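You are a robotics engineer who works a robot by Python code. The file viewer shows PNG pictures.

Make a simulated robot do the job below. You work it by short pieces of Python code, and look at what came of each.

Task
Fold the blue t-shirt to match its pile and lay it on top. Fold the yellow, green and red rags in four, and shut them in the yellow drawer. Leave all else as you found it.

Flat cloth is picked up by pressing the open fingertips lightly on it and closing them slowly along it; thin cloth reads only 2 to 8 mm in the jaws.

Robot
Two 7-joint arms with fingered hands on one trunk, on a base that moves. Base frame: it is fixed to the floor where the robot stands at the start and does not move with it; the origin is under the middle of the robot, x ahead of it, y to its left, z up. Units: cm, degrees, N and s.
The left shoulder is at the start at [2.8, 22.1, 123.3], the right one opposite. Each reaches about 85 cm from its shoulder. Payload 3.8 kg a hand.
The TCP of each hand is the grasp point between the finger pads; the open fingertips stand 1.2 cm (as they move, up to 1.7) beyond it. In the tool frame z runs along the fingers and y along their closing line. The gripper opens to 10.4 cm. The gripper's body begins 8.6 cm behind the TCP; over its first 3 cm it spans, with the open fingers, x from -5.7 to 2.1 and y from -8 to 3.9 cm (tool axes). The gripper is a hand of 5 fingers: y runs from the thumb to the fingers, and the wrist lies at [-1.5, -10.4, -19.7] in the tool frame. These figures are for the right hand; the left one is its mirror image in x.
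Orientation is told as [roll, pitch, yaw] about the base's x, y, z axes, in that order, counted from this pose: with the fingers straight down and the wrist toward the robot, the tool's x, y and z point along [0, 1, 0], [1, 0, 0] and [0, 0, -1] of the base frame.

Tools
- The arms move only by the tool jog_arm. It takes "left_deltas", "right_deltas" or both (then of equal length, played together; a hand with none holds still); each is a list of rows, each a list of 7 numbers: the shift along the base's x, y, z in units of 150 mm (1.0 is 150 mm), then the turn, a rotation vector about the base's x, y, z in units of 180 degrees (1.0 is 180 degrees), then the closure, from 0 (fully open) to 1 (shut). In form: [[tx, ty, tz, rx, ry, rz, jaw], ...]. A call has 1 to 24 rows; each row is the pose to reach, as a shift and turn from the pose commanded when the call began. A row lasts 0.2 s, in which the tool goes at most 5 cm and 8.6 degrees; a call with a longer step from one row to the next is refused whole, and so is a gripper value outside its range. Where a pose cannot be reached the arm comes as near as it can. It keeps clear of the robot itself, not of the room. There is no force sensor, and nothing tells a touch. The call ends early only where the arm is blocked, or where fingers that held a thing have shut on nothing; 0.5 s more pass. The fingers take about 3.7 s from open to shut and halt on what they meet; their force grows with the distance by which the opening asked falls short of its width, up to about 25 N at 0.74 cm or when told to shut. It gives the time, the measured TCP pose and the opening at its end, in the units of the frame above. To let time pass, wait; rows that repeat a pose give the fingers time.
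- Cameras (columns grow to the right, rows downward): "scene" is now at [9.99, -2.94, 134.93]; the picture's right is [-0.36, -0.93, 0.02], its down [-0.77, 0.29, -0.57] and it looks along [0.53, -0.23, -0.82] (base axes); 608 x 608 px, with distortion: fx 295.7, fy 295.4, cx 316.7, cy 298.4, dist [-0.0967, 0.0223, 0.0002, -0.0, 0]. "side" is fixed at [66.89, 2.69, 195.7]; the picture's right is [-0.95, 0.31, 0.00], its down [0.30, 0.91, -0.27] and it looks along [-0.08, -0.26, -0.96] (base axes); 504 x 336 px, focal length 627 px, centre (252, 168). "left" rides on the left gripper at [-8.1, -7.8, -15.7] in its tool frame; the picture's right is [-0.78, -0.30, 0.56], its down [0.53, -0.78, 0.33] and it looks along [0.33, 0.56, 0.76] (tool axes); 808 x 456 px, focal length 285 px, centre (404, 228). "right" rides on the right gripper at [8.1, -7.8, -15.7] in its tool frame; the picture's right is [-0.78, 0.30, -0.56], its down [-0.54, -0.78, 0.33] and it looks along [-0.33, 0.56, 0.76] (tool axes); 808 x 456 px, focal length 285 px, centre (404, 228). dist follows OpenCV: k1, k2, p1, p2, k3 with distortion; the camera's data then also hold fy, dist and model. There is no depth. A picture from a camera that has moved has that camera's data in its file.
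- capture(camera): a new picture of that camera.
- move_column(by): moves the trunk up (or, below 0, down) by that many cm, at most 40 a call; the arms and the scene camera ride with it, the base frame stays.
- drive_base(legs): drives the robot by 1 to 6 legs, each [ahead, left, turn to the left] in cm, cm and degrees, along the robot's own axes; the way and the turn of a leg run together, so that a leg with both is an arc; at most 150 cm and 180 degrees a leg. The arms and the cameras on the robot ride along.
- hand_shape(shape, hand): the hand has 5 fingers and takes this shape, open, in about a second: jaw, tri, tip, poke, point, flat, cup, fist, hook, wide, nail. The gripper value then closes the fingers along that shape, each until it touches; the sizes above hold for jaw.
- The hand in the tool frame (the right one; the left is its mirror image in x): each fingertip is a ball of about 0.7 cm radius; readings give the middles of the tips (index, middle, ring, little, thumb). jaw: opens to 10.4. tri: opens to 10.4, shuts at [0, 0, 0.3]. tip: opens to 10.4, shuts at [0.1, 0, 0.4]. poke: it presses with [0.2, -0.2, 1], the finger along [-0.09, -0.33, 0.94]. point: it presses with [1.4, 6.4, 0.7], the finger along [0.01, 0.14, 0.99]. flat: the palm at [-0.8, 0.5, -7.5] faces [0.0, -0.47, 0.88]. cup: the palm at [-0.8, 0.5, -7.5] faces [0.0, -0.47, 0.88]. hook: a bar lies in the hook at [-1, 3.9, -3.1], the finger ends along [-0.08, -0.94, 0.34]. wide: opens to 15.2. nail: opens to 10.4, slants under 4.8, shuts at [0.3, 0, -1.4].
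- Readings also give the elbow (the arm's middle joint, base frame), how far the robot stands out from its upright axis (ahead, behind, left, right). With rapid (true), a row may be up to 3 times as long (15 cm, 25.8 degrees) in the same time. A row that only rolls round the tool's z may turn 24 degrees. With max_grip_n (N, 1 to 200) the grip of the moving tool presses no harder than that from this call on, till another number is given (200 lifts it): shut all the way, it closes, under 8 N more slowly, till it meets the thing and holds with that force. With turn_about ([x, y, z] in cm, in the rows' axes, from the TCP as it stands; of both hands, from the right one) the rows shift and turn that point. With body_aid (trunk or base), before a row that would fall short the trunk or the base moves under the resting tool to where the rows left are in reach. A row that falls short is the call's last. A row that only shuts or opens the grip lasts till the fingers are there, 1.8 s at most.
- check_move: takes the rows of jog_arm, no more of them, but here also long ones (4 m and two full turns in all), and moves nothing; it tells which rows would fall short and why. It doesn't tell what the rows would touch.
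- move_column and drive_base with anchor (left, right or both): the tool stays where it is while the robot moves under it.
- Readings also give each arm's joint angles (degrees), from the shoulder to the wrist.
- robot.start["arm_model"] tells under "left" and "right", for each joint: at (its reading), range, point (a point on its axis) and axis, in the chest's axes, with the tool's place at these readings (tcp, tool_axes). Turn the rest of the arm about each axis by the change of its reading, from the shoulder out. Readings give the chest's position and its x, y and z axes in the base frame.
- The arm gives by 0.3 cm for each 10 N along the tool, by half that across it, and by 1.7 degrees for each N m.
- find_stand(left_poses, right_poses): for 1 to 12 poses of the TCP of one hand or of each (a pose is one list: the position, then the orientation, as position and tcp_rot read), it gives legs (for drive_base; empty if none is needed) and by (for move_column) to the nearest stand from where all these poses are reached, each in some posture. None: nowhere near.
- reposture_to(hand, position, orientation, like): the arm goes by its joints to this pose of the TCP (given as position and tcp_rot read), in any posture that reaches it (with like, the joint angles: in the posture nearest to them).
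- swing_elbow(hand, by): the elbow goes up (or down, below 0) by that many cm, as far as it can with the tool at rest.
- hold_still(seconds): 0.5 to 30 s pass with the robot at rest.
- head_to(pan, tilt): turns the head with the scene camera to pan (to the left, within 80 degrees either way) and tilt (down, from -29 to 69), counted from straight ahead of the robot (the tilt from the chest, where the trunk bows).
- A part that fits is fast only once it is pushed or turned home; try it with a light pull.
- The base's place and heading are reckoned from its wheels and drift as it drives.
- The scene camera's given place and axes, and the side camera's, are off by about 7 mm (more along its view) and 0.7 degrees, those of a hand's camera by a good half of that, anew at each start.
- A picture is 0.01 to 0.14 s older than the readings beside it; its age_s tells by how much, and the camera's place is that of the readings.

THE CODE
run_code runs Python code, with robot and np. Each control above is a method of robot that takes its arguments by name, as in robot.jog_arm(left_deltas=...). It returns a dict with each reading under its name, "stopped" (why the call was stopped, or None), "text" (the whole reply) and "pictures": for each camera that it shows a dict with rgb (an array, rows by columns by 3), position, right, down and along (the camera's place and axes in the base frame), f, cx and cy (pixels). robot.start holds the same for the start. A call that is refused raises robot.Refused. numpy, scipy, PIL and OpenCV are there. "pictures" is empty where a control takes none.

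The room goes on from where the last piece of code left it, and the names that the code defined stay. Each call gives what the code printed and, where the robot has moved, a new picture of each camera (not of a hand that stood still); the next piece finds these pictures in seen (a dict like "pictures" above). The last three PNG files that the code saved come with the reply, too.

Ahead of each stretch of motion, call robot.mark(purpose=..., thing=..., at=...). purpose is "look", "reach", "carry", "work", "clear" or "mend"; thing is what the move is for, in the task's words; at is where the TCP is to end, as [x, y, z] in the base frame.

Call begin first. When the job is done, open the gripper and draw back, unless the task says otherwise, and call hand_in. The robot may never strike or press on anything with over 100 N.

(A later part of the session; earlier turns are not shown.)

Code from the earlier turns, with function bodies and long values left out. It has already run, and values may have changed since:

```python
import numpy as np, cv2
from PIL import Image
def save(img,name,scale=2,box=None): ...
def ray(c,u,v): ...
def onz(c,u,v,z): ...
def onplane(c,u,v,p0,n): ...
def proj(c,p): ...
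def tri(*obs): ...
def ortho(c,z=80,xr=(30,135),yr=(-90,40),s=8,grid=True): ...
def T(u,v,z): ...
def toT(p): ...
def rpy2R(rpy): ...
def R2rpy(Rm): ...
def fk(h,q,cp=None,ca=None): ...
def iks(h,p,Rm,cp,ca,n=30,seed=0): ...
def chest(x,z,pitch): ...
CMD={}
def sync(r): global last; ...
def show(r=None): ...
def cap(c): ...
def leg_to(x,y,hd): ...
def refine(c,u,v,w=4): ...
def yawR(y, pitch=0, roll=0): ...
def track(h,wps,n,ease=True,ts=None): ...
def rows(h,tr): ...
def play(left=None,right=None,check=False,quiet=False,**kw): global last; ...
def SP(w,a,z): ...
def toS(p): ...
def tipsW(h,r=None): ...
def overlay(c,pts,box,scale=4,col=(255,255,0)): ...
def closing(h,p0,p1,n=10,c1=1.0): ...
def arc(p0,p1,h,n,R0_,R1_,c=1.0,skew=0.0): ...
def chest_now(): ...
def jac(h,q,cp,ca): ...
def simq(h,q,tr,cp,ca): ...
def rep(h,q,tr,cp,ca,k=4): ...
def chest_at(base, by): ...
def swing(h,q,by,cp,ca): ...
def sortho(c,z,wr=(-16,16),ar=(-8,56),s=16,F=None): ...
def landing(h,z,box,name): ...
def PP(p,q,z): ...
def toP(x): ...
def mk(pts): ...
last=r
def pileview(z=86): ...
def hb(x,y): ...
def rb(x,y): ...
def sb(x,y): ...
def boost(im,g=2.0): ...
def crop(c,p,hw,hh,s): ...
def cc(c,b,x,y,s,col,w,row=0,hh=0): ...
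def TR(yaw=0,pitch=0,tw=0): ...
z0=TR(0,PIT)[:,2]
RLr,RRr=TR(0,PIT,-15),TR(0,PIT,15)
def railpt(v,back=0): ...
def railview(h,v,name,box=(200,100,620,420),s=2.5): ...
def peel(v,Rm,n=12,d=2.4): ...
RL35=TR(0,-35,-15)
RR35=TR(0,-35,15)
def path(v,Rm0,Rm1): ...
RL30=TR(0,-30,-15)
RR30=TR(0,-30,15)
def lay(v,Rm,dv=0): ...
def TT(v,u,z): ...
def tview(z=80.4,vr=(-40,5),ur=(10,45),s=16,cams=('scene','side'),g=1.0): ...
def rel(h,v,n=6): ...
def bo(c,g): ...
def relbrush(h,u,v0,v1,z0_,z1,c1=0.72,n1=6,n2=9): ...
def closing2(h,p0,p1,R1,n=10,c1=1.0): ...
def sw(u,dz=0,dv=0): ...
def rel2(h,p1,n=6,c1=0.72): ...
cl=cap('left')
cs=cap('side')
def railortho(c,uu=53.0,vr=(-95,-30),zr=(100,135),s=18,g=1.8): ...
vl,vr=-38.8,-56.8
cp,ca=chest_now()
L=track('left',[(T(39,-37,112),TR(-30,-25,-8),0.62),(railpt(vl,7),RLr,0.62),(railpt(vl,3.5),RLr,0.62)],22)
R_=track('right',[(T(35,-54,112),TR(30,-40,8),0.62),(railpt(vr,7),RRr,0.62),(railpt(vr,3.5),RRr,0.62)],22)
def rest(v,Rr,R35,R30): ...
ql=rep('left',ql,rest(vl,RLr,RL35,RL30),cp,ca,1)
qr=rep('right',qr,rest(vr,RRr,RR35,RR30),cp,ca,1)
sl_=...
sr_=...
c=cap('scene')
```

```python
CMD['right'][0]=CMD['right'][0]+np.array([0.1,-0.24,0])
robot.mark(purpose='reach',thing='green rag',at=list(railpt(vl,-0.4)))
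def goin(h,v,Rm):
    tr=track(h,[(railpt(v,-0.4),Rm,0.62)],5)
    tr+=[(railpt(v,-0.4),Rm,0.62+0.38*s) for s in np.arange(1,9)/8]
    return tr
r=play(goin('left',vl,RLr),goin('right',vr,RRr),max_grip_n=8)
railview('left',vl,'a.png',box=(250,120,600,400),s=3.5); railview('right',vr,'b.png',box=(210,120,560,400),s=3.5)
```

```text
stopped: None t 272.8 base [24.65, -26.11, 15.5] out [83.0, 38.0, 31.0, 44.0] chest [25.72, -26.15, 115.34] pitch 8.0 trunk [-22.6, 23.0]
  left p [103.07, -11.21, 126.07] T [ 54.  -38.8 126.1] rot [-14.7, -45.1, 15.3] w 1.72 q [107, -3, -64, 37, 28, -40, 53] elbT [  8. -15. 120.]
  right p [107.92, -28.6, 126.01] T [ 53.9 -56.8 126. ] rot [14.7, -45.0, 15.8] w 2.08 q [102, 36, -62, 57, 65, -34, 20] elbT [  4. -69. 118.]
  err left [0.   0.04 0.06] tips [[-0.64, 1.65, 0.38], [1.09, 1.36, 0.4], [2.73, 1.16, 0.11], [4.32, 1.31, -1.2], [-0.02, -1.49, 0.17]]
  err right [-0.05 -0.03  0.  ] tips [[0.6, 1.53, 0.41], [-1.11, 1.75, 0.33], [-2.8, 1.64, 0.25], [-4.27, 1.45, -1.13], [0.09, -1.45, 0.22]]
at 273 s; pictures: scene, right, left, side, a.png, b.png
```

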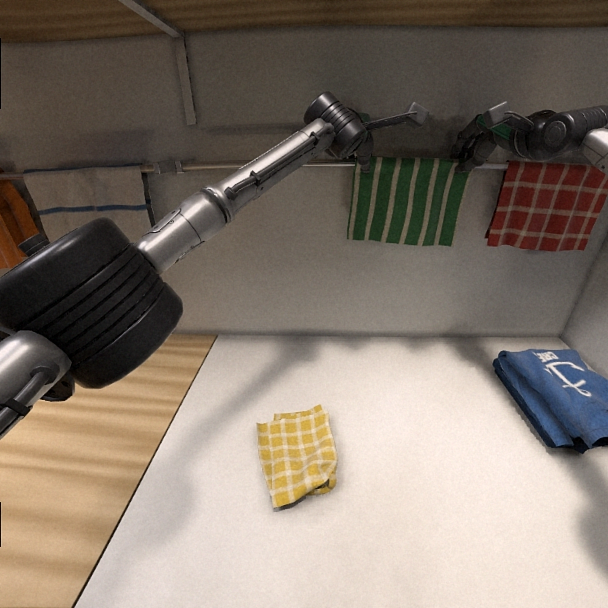

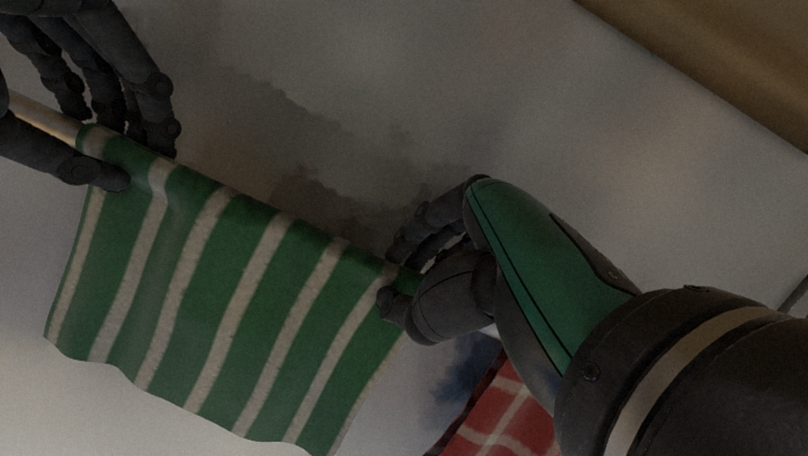

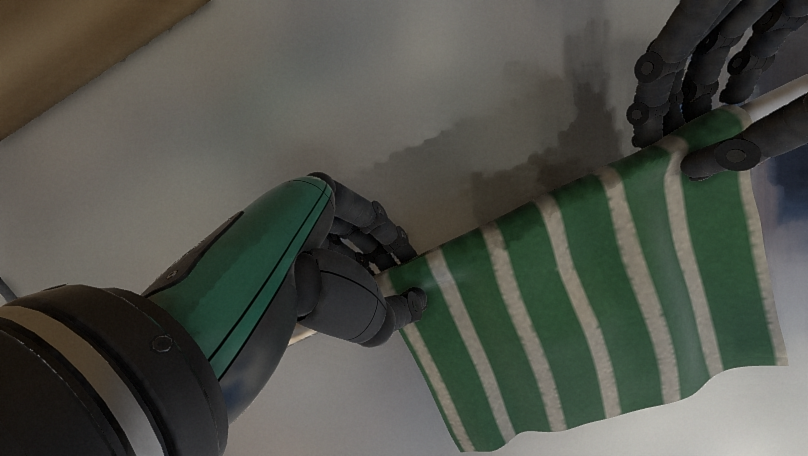

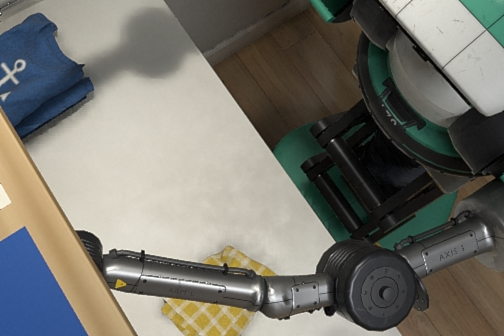

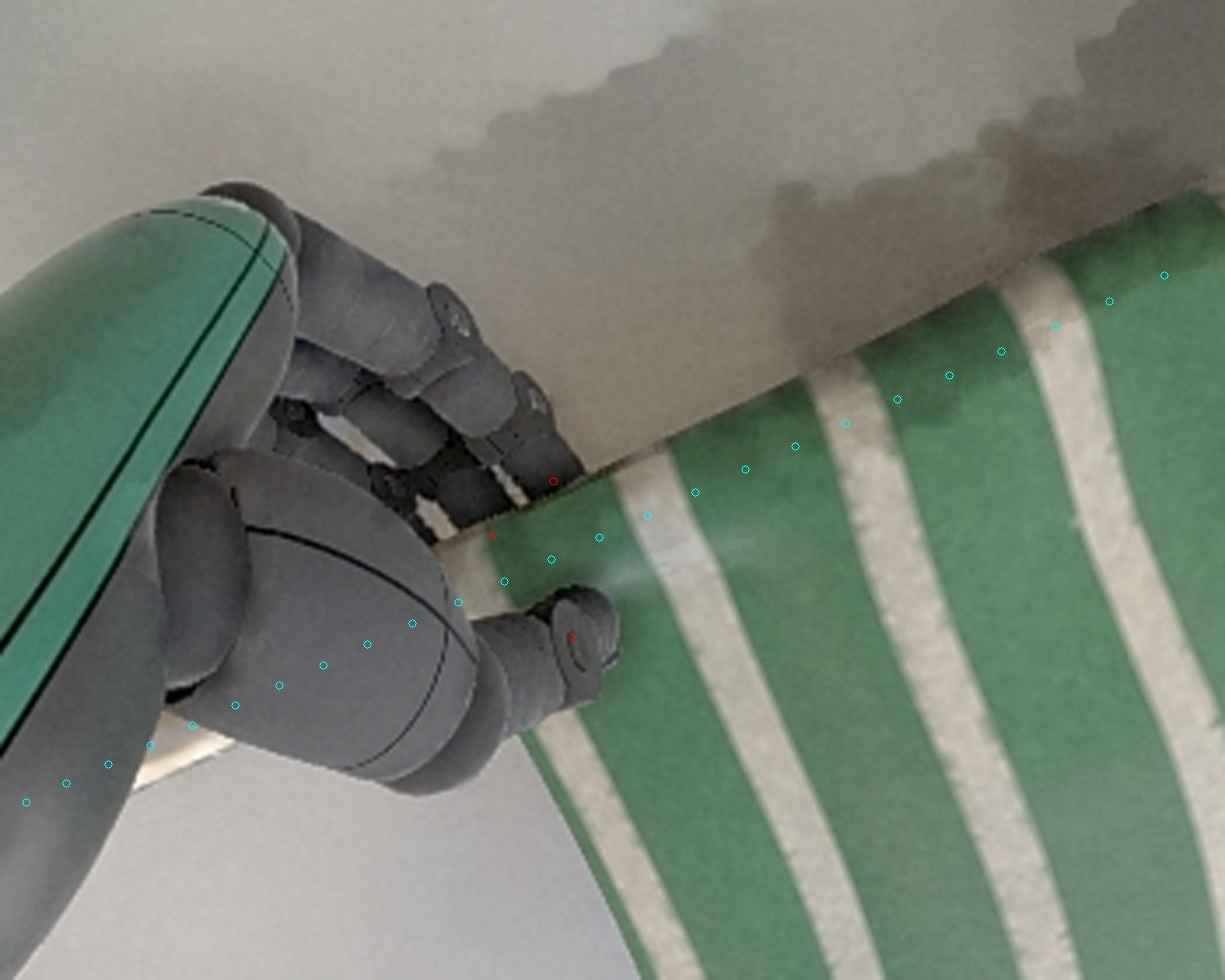

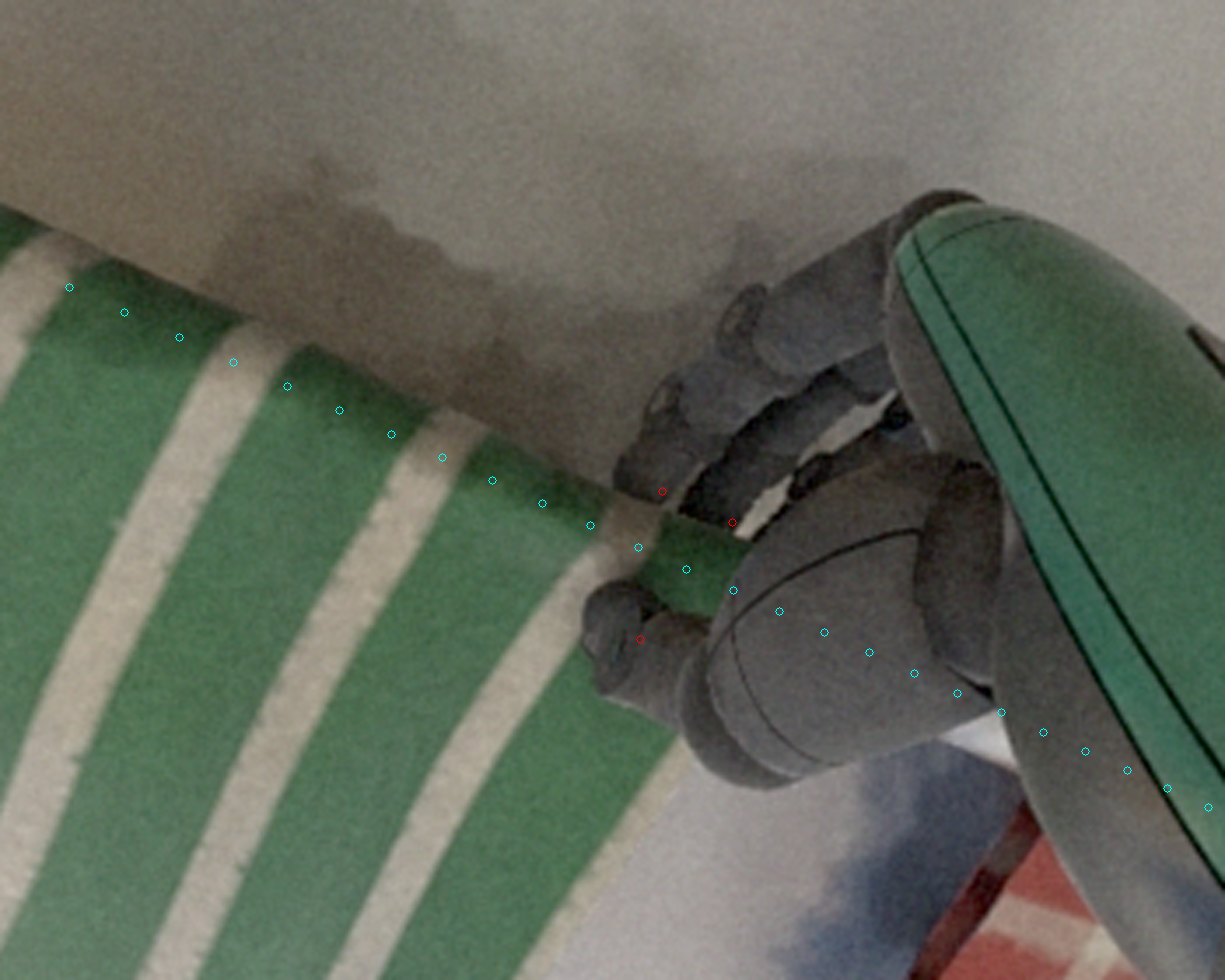

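```python
y0=RLr[:,1]
for h in ('left','right'):
    t=tipsW(h); o=T(53.8,0,126.15)
    print(h,[(round(float((p-o)@z0),2),round(float((p-o)@y0),2),round(float(toT(p)[1]),1)) for p in t])
c=cap('scene'); Image.fromarray(railortho(c,vr=(-70,-30))).save('a.png')
```

```text
left [(0.36, 1.7, -39.5), (0.83, 1.42, -37.8), (0.98, 1.23, -36.2), (0.13, 1.39, -34.3), (0.33, -1.44, -38.8)]
right [(0.4, 1.49, -56.1), (0.76, 1.71, -57.8), (1.11, 1.6, -59.5), (0.15, 1.41, -61.2), (0.35, -1.49, -56.7)]
at 273 s; pictures: a.png
```

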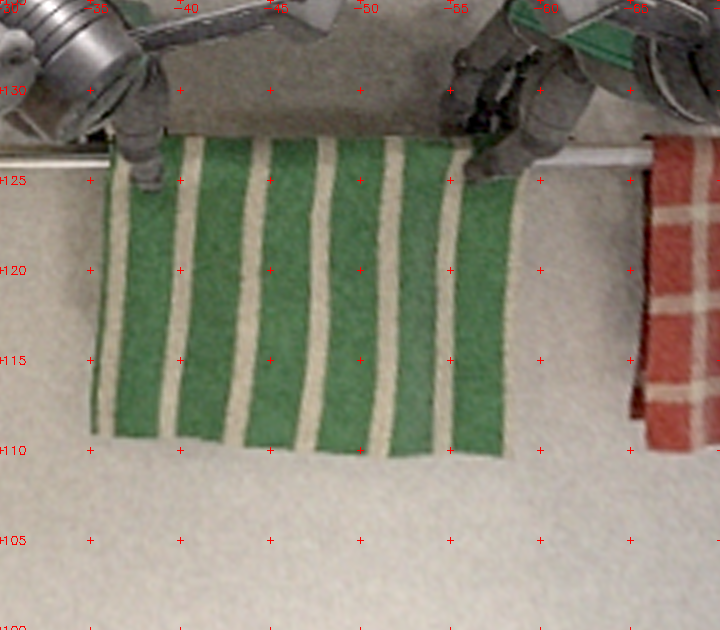

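```python
robot.mark(purpose='reach',thing='green rag',at=list(railpt(vr,-1.1)))
R_=[(railpt(vr,-0.4),RRr,0.72)]+[(railpt(vr,-0.4-0.7*s),RRr,0.72) for s in (0.5,1,1)]+[(railpt(vr,-1.1),RRr,0.72+0.28*s) for s in (0.25,0.5,0.75,1)]
r=play(None,R_,max_grip_n=8)
for h in ('left','right'):
    t=tipsW(h); o=T(53.8,0,126.15)
    print(h,[(round(float((p-o)@z0),2),round(float((p-o)@y0),2),round(float(toT(p)[1]),1)) for p in t])
railview('right',vr,'b.png',box=(210,120,560,400),s=3.5)
c=cap('scene'); Image.fromarray(railortho(c,vr=(-70,-30))).save('a.png')
```

```text
stopped: None t 276.9 base [24.65, -26.11, 15.5] out [83.0, 38.0, 31.0, 44.0] chest [25.73, -26.14, 115.34] pitch 8.0 trunk [-22.6, 23.0]
  left p [103.07, -11.21, 126.06] T [ 54.  -38.8 126.1] rot [-14.7, -45.1, 15.3] w 1.72 q [107, -3, -64, 37, 28, -40, 53] elbT [  8. -15. 120.]
  right p [108.48, -28.45, 125.5] T [ 54.5 -56.8 125.5] rot [14.7, -45.0, 15.8] w 1.92 q [101, 35, -62, 55, 65, -33, 18] elbT [  4. -69. 118.]
  err right [ 0.03 -0.02 -0.01] tips [[0.58, 1.51, 0.36], [-1.06, 1.57, 0.4], [-2.83, 1.39, 0.12], [-4.29, 1.39, -1.22], [0.0, -1.56, 0.26]]
left [(0.37, 1.69, -39.5), (0.84, 1.41, -37.8), (0.83, 1.23, -36.1), (0.12, 1.41, -34.4), (0.33, -1.45, -38.8)]
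right [(1.13, 1.52, -56.2), (1.59, 1.58, -57.8), (1.76, 1.4, -59.5), (0.84, 1.4, -61.3), (1.18, -1.55, -56.8)]
at 277 s; pictures: scene, right, side, b.png, a.png
```

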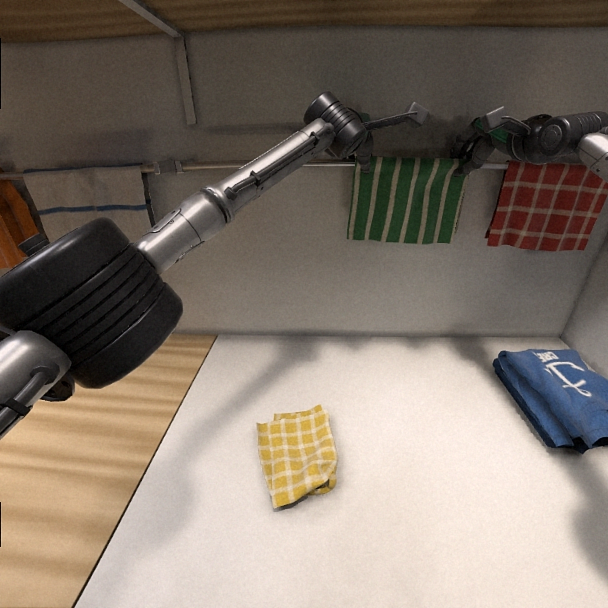

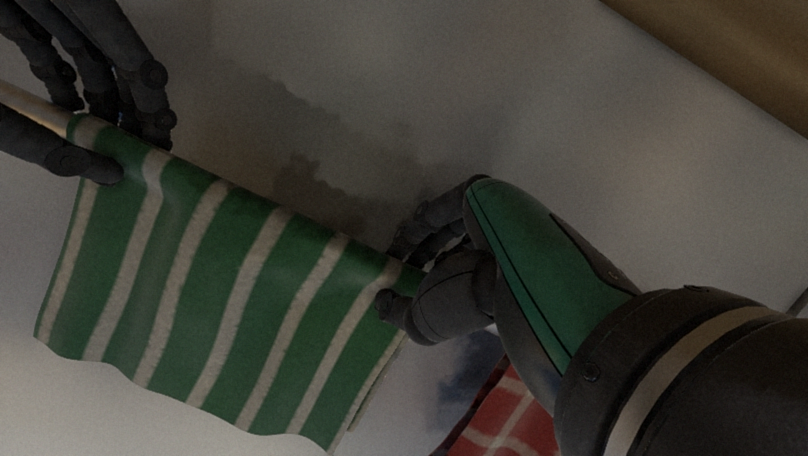

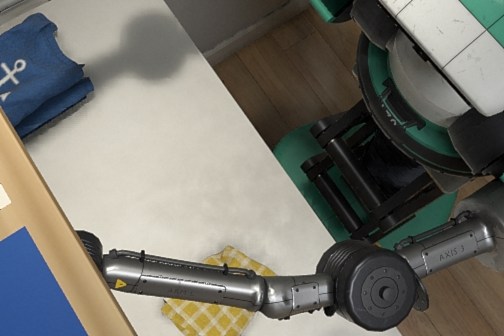

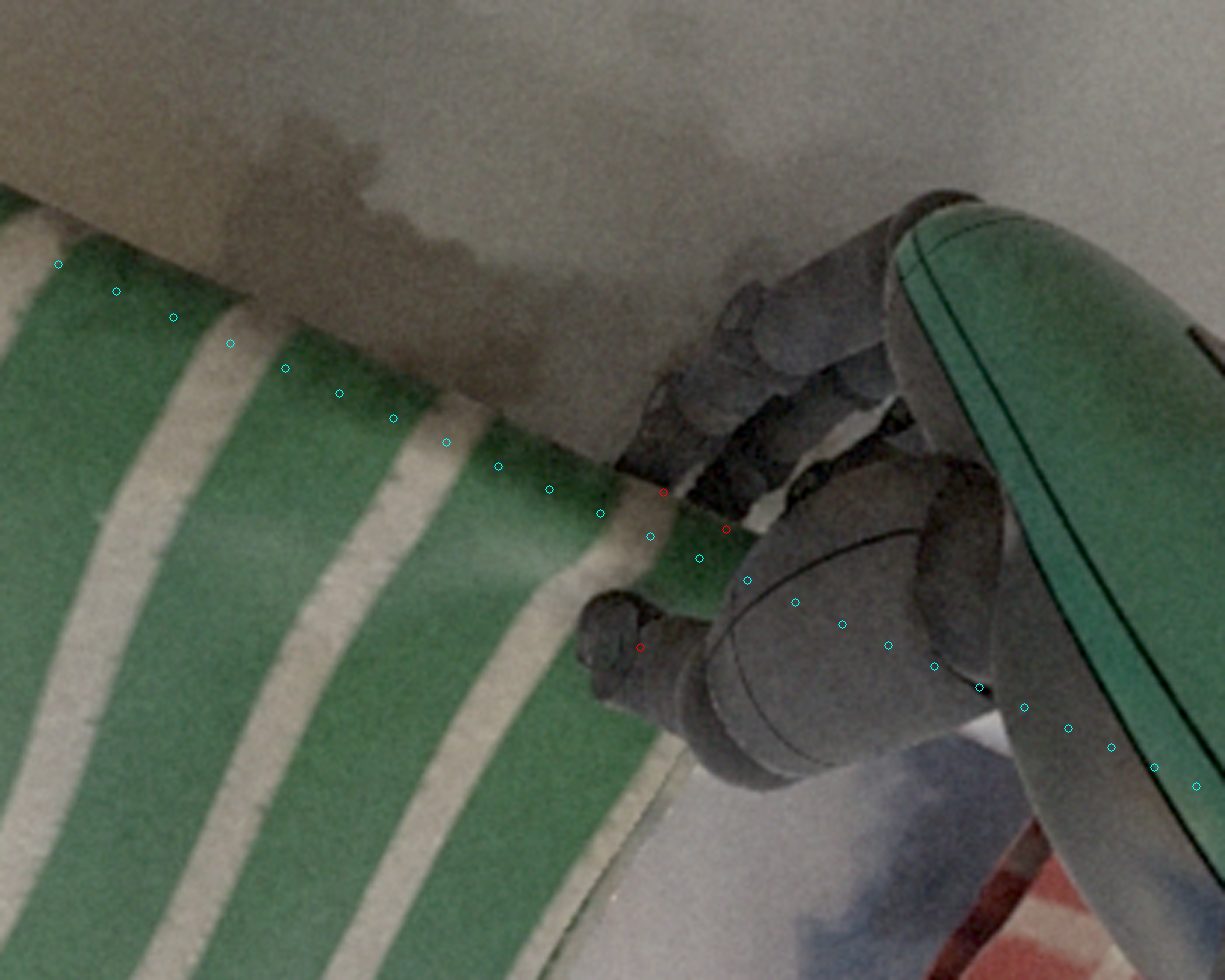

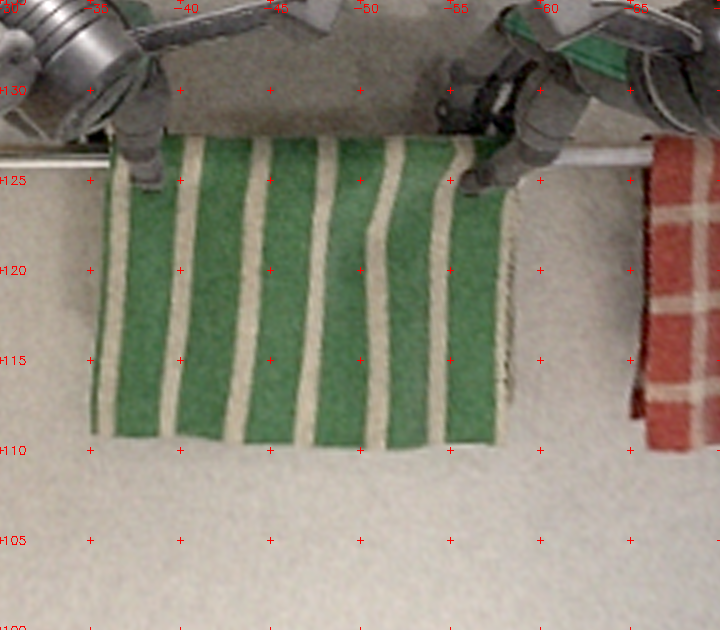

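```python
robot.mark(purpose='work',thing='green rag',at=list(railpt(vl,2.6)))
n=13
L=[(railpt(vl,-0.4+3.0*(i+1)/n),RLr,1.0) for i in range(n)]; R_=[(railpt(vr,-1.1+3.0*(i+1)/n),RRr,1.0) for i in range(n)]
r=play(L,R_,max_grip_n=8)
cl=cap('left'); cr=cap('right')
save(np.vstack([boost(cl['rgb'],1.6),boost(cr['rgb'],1.9)]),'b.png',1.5)
c=cap('scene'); Image.fromarray(railortho(c,vr=(-70,-30))).save('a.png')
```

```text
stopped: None t 280.0 base [24.65, -26.11, 15.5] out [80.0, 38.0, 31.0, 46.0] chest [25.72, -26.15, 115.37] pitch 8.0 trunk [-22.6, 23.0]
  left p [100.98, -11.81, 128.15] T [ 51.8 -38.8 128.2] rot [-14.7, -45.1, 15.4] w 0.48 q [108, 1, -68, 46, 30, -45, 57] elbT [  8. -12. 121.]
  right p [106.4, -29.06, 127.63] T [ 52.3 -56.8 127.6] rot [14.8, -45.0, 15.7] w 1.16 q [102, 38, -61, 62, 63, -37, 23] elbT [  3. -71. 118.]
  err left [-0.05  0.01  0.02] tips [[-0.6, 0.78, 0.41], [1.1, 0.83, 0.34], [2.69, 1.07, -0.07], [4.23, 1.13, -1.18], [0.02, -0.79, 0.14]]
  err right [-0.   -0.05 -0.  ] tips [[0.57, 1.02, 0.3], [-1.1, 1.01, 0.22], [-2.65, 1.03, 0.02], [-4.23, 0.85, -1.17], [0.08, -0.54, 0.01]]
at 282 s; pictures: scene, right, left, side, b.png, a.png
```

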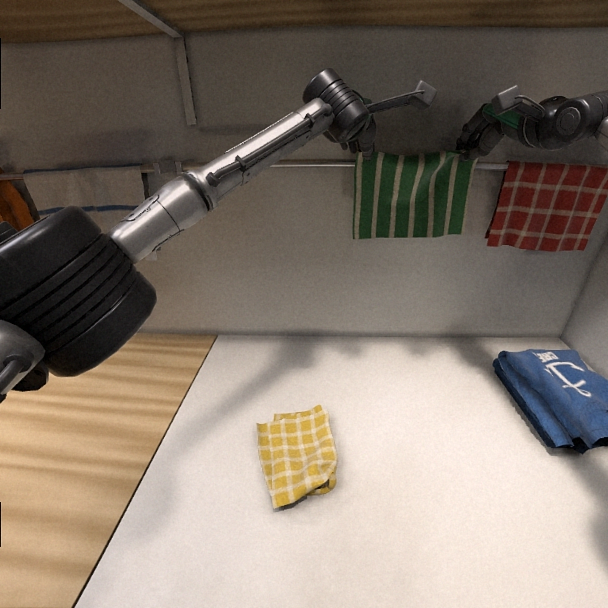

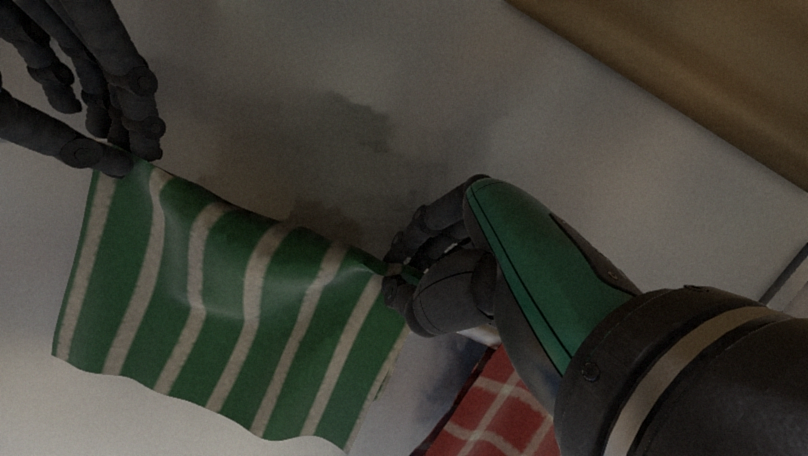

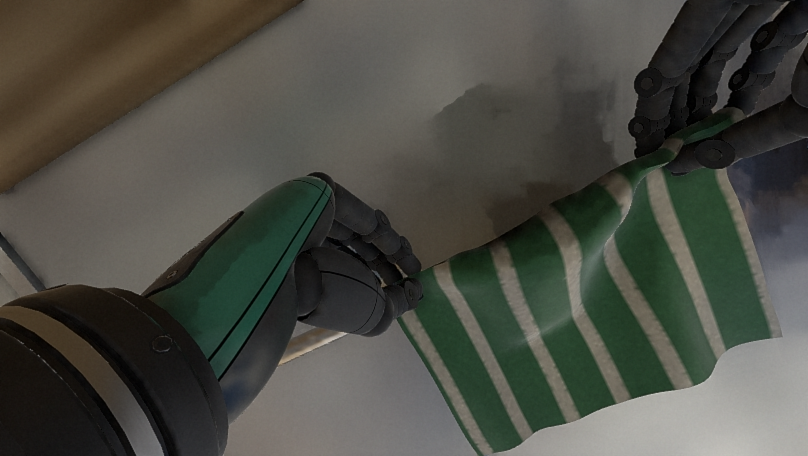

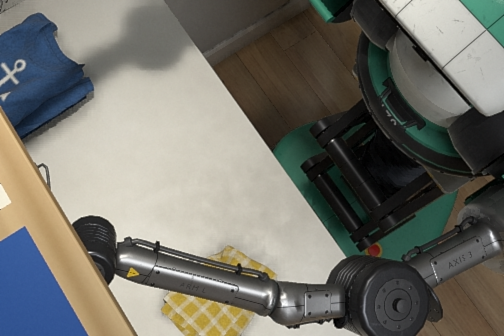

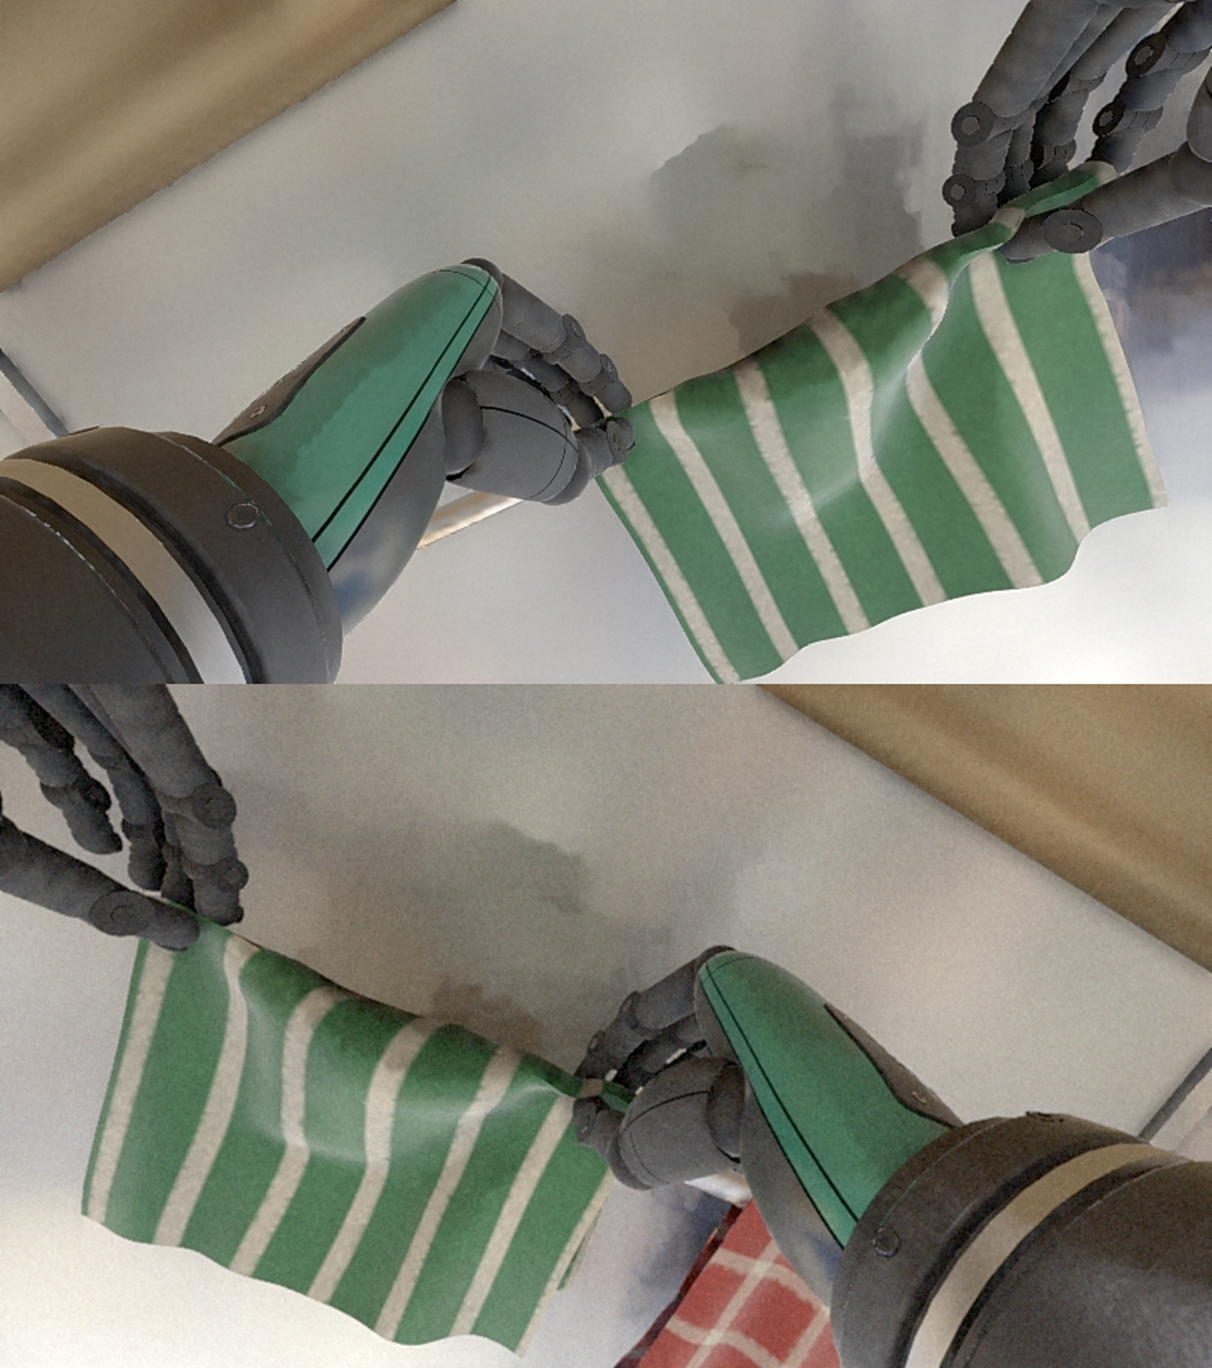

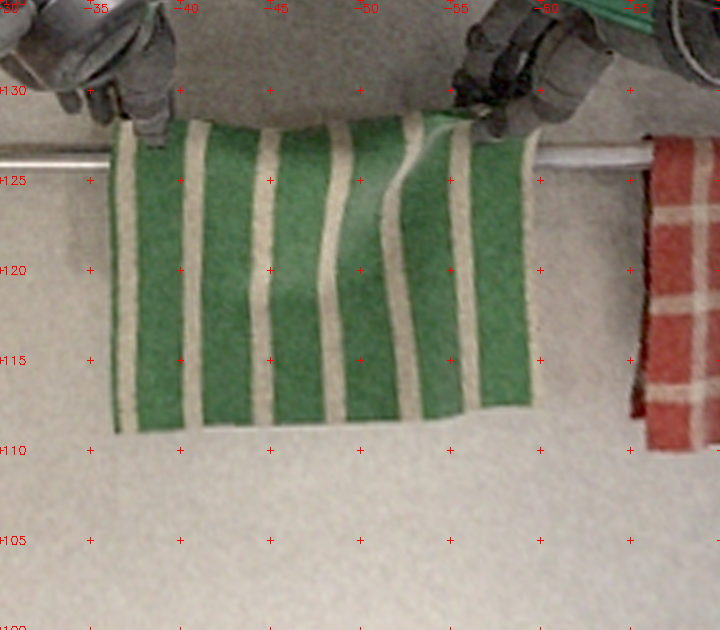

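```python
A=cv2.resize(boost(cl['rgb'],1.9)[235:345,350:460],None,fx=7,fy=7,interpolation=cv2.INTER_CUBIC)
B=cv2.resize(boost(cr['rgb'],2.4)[105:215,75:185],None,fx=7,fy=7,interpolation=cv2.INTER_CUBIC)
Image.fromarray(np.hstack([A,B])).save('a.png')
print(last['left_fingertips'],last['left_width'])
```

```text
[[-0.6, 0.78, 0.41], [1.1, 0.83, 0.34], [2.69, 1.07, -0.07], [4.23, 1.13, -1.18], [0.02, -0.79, 0.14]] 0.48
at 282 s; pictures: a.png
```

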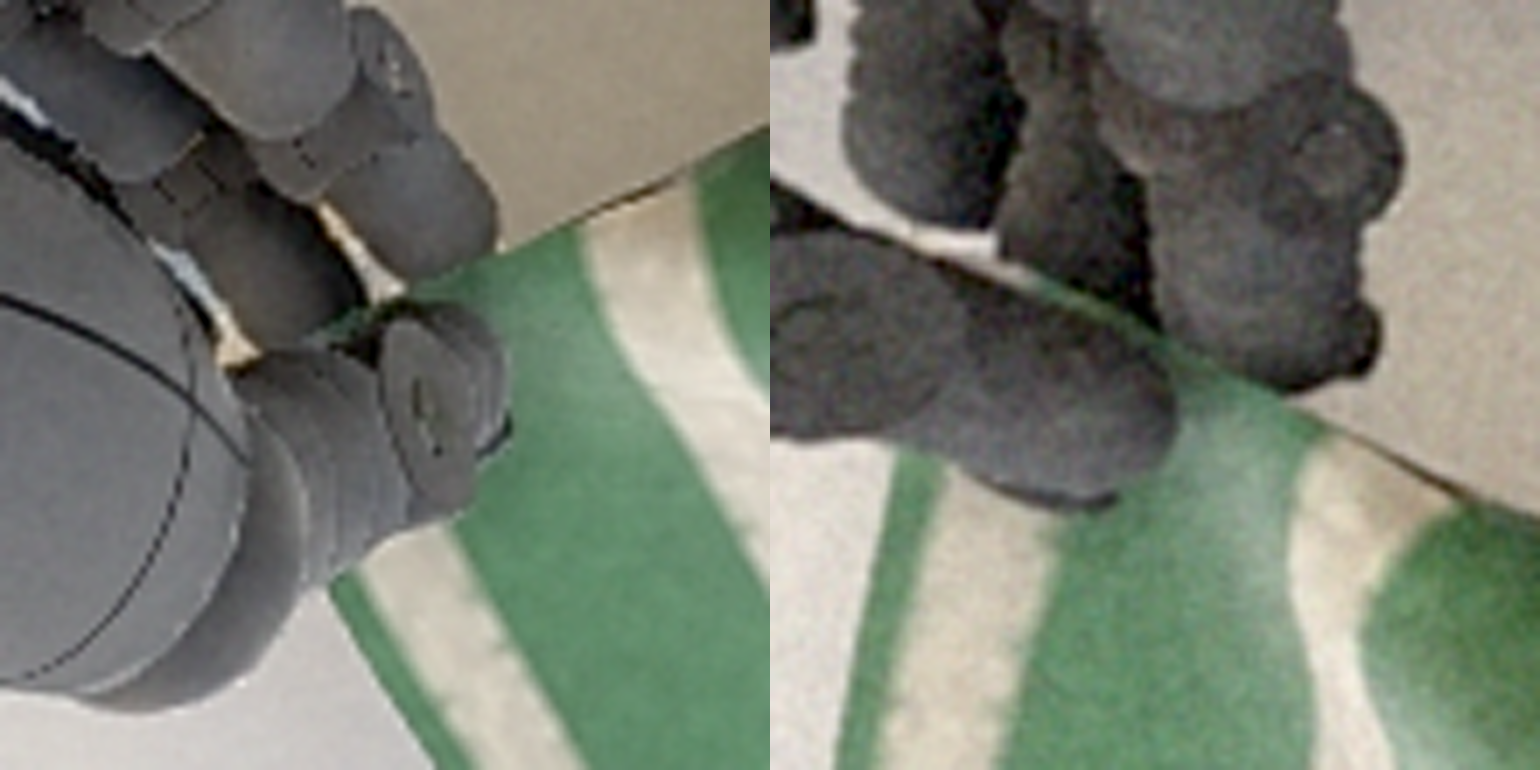

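```python
robot.mark(purpose='carry',thing='green rag',at=list(T(46,vl,131.3)))
L=[(CMD['left'][0],RLr,1.0)]+track('left',[(T(45.6,vl,131.3),RLr,1.0)],6)
R_=[(CMD['right'][0],RRr,1.0)]+track('right',[(T(46.4,vr,130.2),RRr,1.0)],6)
r=play(L,R_,max_grip_n=14)
```

```text
stopped: None t 283.5 base [24.65, -26.11, 15.5] out [74.0, 38.0, 32.0, 50.0] chest [25.75, -26.14, 115.33] pitch 8.0 trunk [-22.6, 23.0]
  left p [95.05, -13.5, 131.34] T [ 45.6 -38.8 131.3] rot [-14.8, -45.1, 15.5] w 0.42 q [110, 9, -67, 66, 30, -58, 62] elbT [  8.  -8. 122.]
  right p [100.75, -30.62, 130.21] T [ 46.4 -56.8 130.2] rot [14.8, -45.0, 15.6] w 0.5 q [104, 48, -62, 78, 60, -43, 33] elbT [  0. -74. 118.]
  err left [0.01 0.02 0.04] tips [[-0.54, 0.69, 0.4], [1.1, 0.83, 0.34], [2.66, 0.63, -0.04], [4.23, 1.13, -1.18], [-0.1, -0.84, 0.15]]
  err right [0.04 0.   0.01] tips [[0.64, 1.0, 0.42], [-1.08, 0.74, 0.28], [-2.68, 0.76, -0.13], [-4.15, 0.6, -1.24], [0.1, -0.33, -0.05]]
at 284 s; pictures: scene, right, left, side
```

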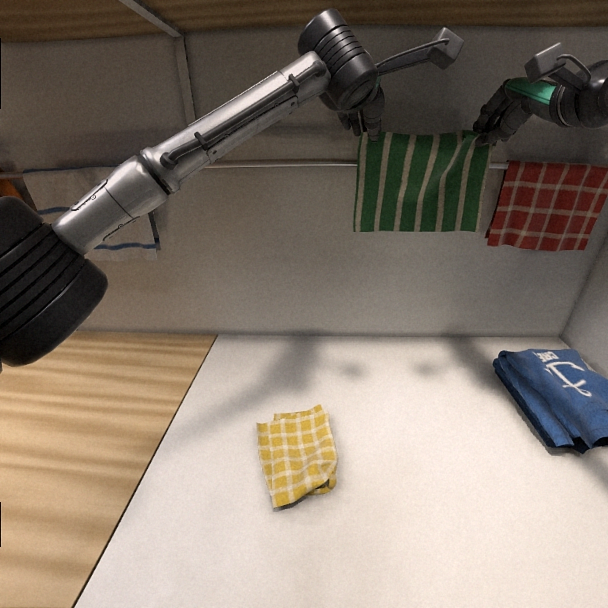

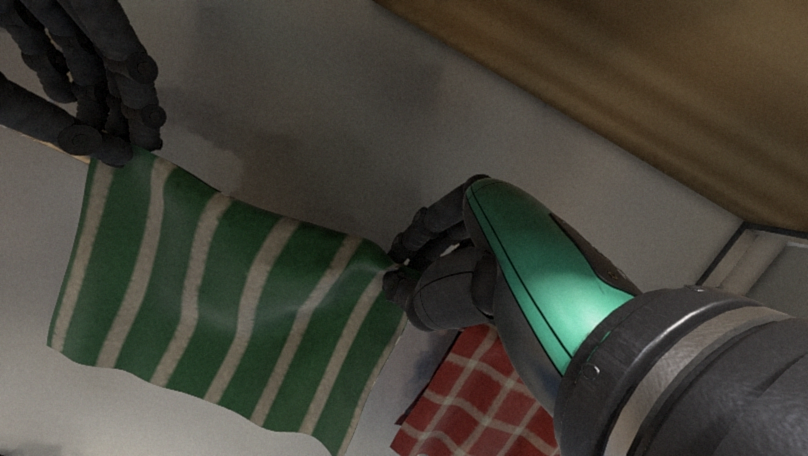

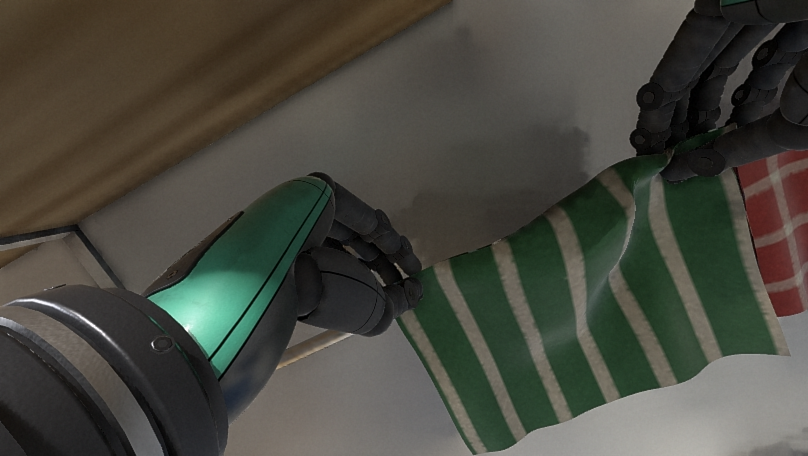

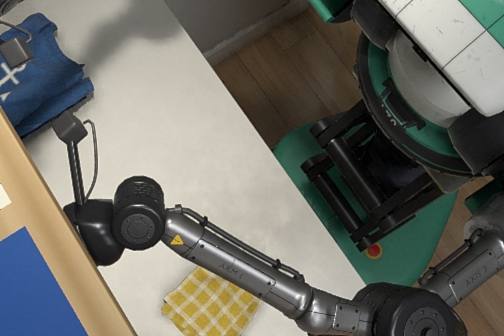

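```python
gl,gr=-40.2,-58.3
def path2(v0,v1,Rm0,Rm1,du=0,dz=0): return [(T(38+du,v0,130.5+dz),Rm0,1.0),(T(34.5+du,v0,124+dz),None,1.0),(T(35.5+du,v1,108+dz),None,1.0),(T(36+du,v1,101+dz),Rm1,1.0)]
L=track('left',path2(vl,gl,RLr,RL35,-0.4,0.6),20); R_=track('right',path2(vr,gr,RRr,RR35,0.4,-0.5),20)
cp,ca=chest_now()
rep('left',last['left_joint angles'],L,cp,ca,6); rep('right',last['right_joint angles'],R_,cp,ca,6)
play(L,R_,check=True)
robot.mark(purpose='carry',thing='green rag',at=list(T(35.6,gl,101.6)))
r=play(L,R_)
c=cap('scene'); save(boost(c['rgb'],1.4),'a.png',5,(330,270,560,450))
```

```text
left 0 [110, 10, -67, 70, 30, -60, 63] elbT [  8.  -8. 122.] wrT [ 24. -32. 137.] res 0.0
   left 6 [106, 19, -67, 97, 27, -75, 73] elbT [  8.  -3. 120.] wrT [ 14. -32. 134.] res 0.0
   left 12 [93, 22, -77, 106, 9, -74, 86] elbT [  8.  -2. 113.] wrT [ 14. -33. 120.] res 0.0
   left 18 [85, 22, -82, 102, 7, -70, 91] elbT [  7.  -2. 109.] wrT [ 16. -34. 111.] res 0.0
   left 19 [85, 22, -82, 101, 8, -69, 91] elbT [  7.  -2. 109.] wrT [ 16. -34. 111.] res 0.0
   right 0 [103, 51, -61, 82, 60, -44, 34] elbT [ -1. -75. 118.] wrT [ 24. -63. 136.] res 0.0
   right 6 [98, 68, -59, 108, 56, -47, 48] elbT [ -8. -80. 116.] wrT [ 15. -63. 133.] res 0.0
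   right 12 [80, 78, -64, 118, 31, -31, 70] elbT [-12. -82. 113.] wrT [ 15. -65. 119.] res 0.0
   right 18 [73, 76, -69, 113, 25, -27, 74] elbT [-11. -82. 111.] wrT [ 17. -65. 110.] res 0.0
   right 19 [73, 75, -70, 112, 26, -27, 73] elbT [-11. -82. 111.] wrT [ 17. -65. 110.] res 0.0
every row is in reach
left fingertips at the last pose, as now bent (base frame): [[86.7, -18.0, 101.8], [86.5, -16.4, 101.6], [85.8, -14.8, 101.4], [85.5, -13.1, 102.3], [85.3, -17.9, 101.0]]
right fingertips at the last pose, as now bent (base frame): [[92.2, -33.9, 100.9], [92.7, -35.5, 100.5], [93.1, -37.1, 100.5], [93.1, -38.9, 101.0], [91.2, -34.8, 100.4]]
stopped: None t 289.8 base [24.65, -26.11, 15.5] out [65.0, 38.0, 36.0, 57.0] chest [25.72, -26.14, 115.3] pitch 8.0 trunk [-22.6, 23.0]
  left p [85.77, -17.65, 101.62] T [ 35.6 -40.3 101.6] rot [-14.8, -35.0, 15.6] w 0.42 q [85, 22, -83, 101, 8, -69, 91] elbT [  7.  -2. 109.]
  right p [91.47, -34.76, 100.55] T [ 36.4 -58.3 100.6] rot [14.8, -35.1, 15.7] w 0.5 q [71, 75, -68, 112, 26, -28, 72] elbT [-11. -82. 111.]
  err left [-0.03 -0.06  0.02] tips [[-0.54, 0.69, 0.4], [1.1, 0.83, 0.34], [2.66, 0.44, -0.17], [4.23, 1.13, -1.18], [-0.1, -0.84, 0.15]]
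  err right [-0.03  0.03  0.05] tips [[0.64, 1.0, 0.42], [-1.08, 0.74, 0.28], [-2.68, 0.76, -0.13], [-4.15, 0.6, -1.24], [0.1, -0.33, -0.05]]
at 290 s; pictures: scene, right, left, side, a.png
```

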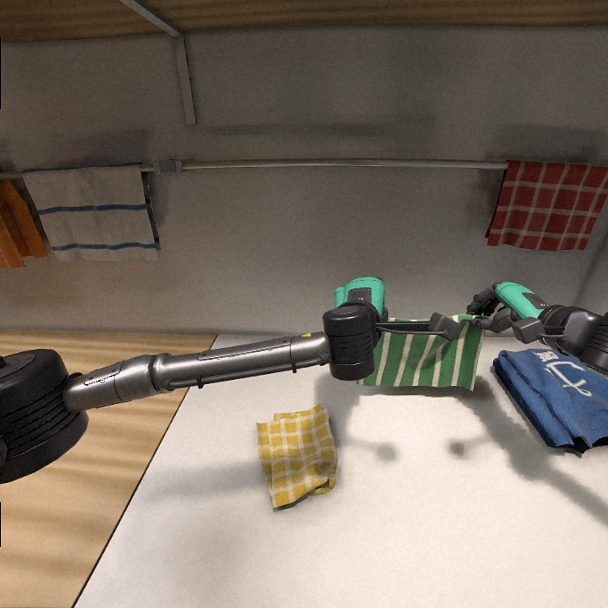

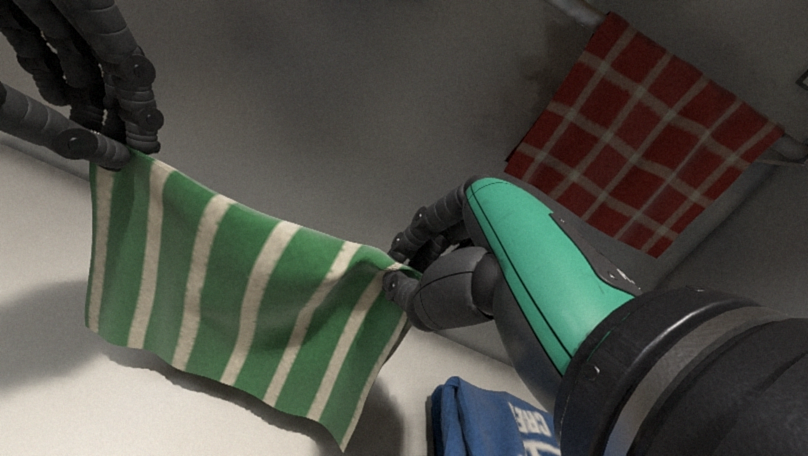

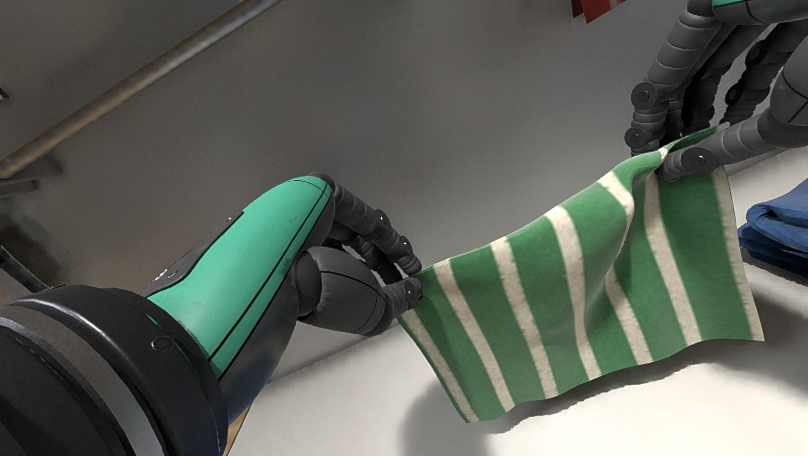

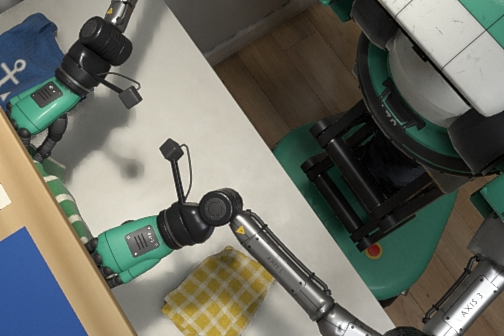

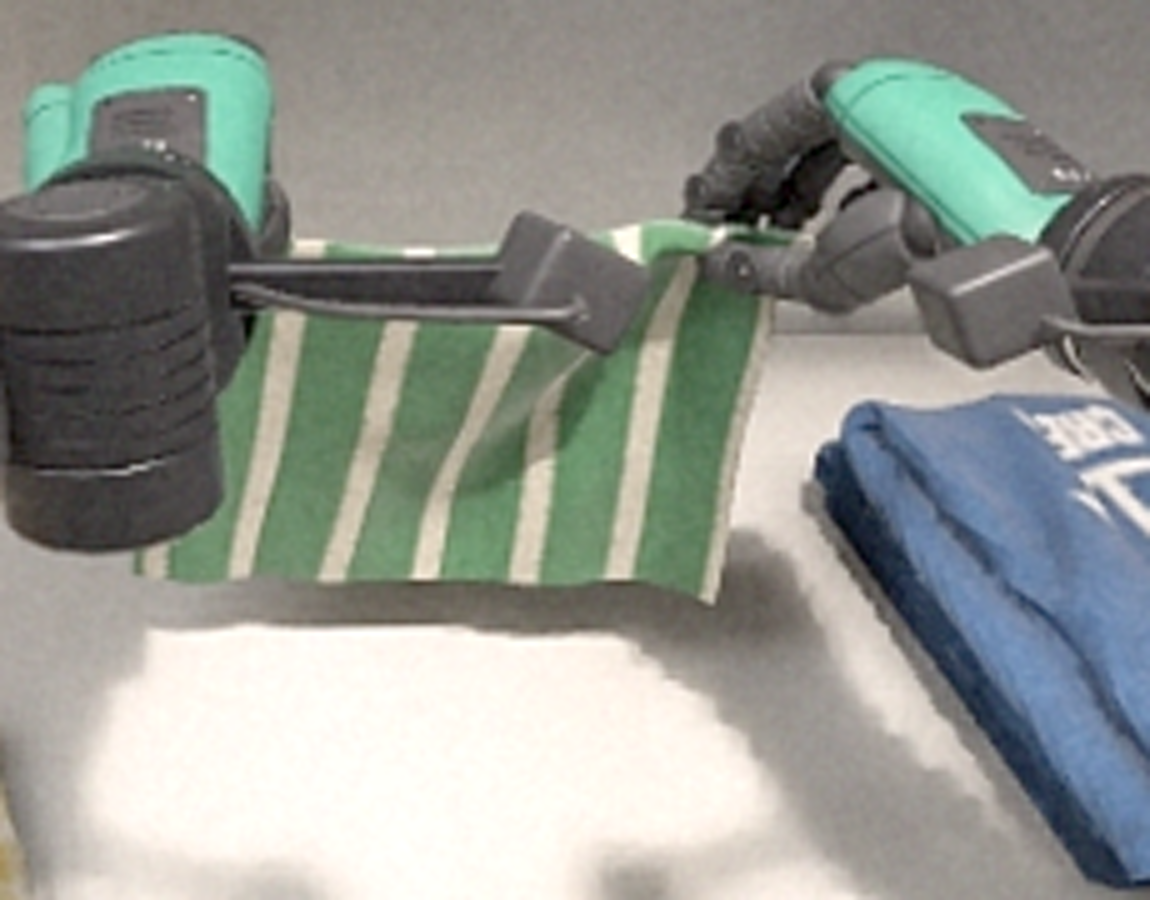

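```python
cl=cap('left'); cr=cap('right')
for nm,a,b,s in [('FL',(468,422),(87,328),(357,384.5)),('FR',(764,341),(343,451),(472.6,390.6))]:
    p=tri((cl,*a),(cr,b[0]+5,b[1]),(c,*s)); print(nm,p,toT(p[0]).round(1))
def lay2(v,Rm,du,dz,u1=18.7): return [(T(35.6+du*.8,v,97.0+dz),None,1.0),(T(32.3+du,v,93.3+dz*.8),None,1.0),(T(25.5+du,v,87.2+dz*.4),None,1.0),(T(u1+du,v,82.7),Rm,1.0)]
L=track('left',lay2(gl,RL30,-0.6,0.6),18); R_=track('right',lay2(gr-0.1,RR30,0.6,-0.5),18)
cp,ca=chest_now()
rep('left',last['left_joint angles'],L,cp,ca,6); rep('right',last['right_joint angles'],R_,cp,ca,6)
play(L,R_,check=True)
```

```text
FL (array([ 87.27, -14.78,  83.15]), [0.16, 0.24, 0.1]) [ 37.8 -37.9  83.2]
FR (array([ 89.99, -38.1 ,  85.65]), [0.17, 0.31, 0.17]) [ 34.  -61.1  85.6]
   left 0 [84, 22, -83, 101, 7, -69, 92] elbT [  7.  -2. 108.] wrT [ 16. -34. 110.] res 0.0
   left 6 [77, 23, -89, 106, -4, -72, 99] elbT [  6.  -1. 105.] wrT [ 12. -34. 103.] res 0.0
   left 12 [68, 24, -97, 113, -16, -80, 105] elbT [  4.  -1. 101.] wrT [  4. -34.  96.] res 0.0
   left 17 [63, 23, -100, 117, -18, -84, 107] elbT [ 2. -1. 98.] wrT [ -0. -34.  94.] res 0.0
   right 0 [70, 75, -68, 112, 24, -27, 74] elbT [-11. -82. 111.] wrT [ 17. -65. 109.] res 0.0
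   right 6 [53, 78, -64, 116, -2, -25, 96] elbT [-14. -82. 109.] wrT [ 13. -65. 102.] res 0.0
   right 12 [36, 85, -63, 125, -34, -30, 124] elbT [-17. -83. 111.] wrT [  5. -65.  96.] res 0.0
   right 17 [31, 90, -67, 129, -42, -33, 131] elbT [-19. -83. 113.] wrT [  1. -65.  94.] res 0.0
every row is in reach
left fingertips at the last pose, as now bent (base frame): [[69.9, -22.8, 82.8], [69.7, -21.1, 82.6], [69.0, -19.6, 82.4], [68.7, -17.9, 83.3], [68.4, -22.7, 82.1]]
right fingertips at the last pose, as now bent (base frame): [[75.8, -38.6, 83.1], [76.2, -40.2, 82.7], [76.7, -41.8, 82.6], [76.7, -43.6, 83.1], [74.7, -39.5, 82.6]]
at 291 s; pictures: scene, side
```

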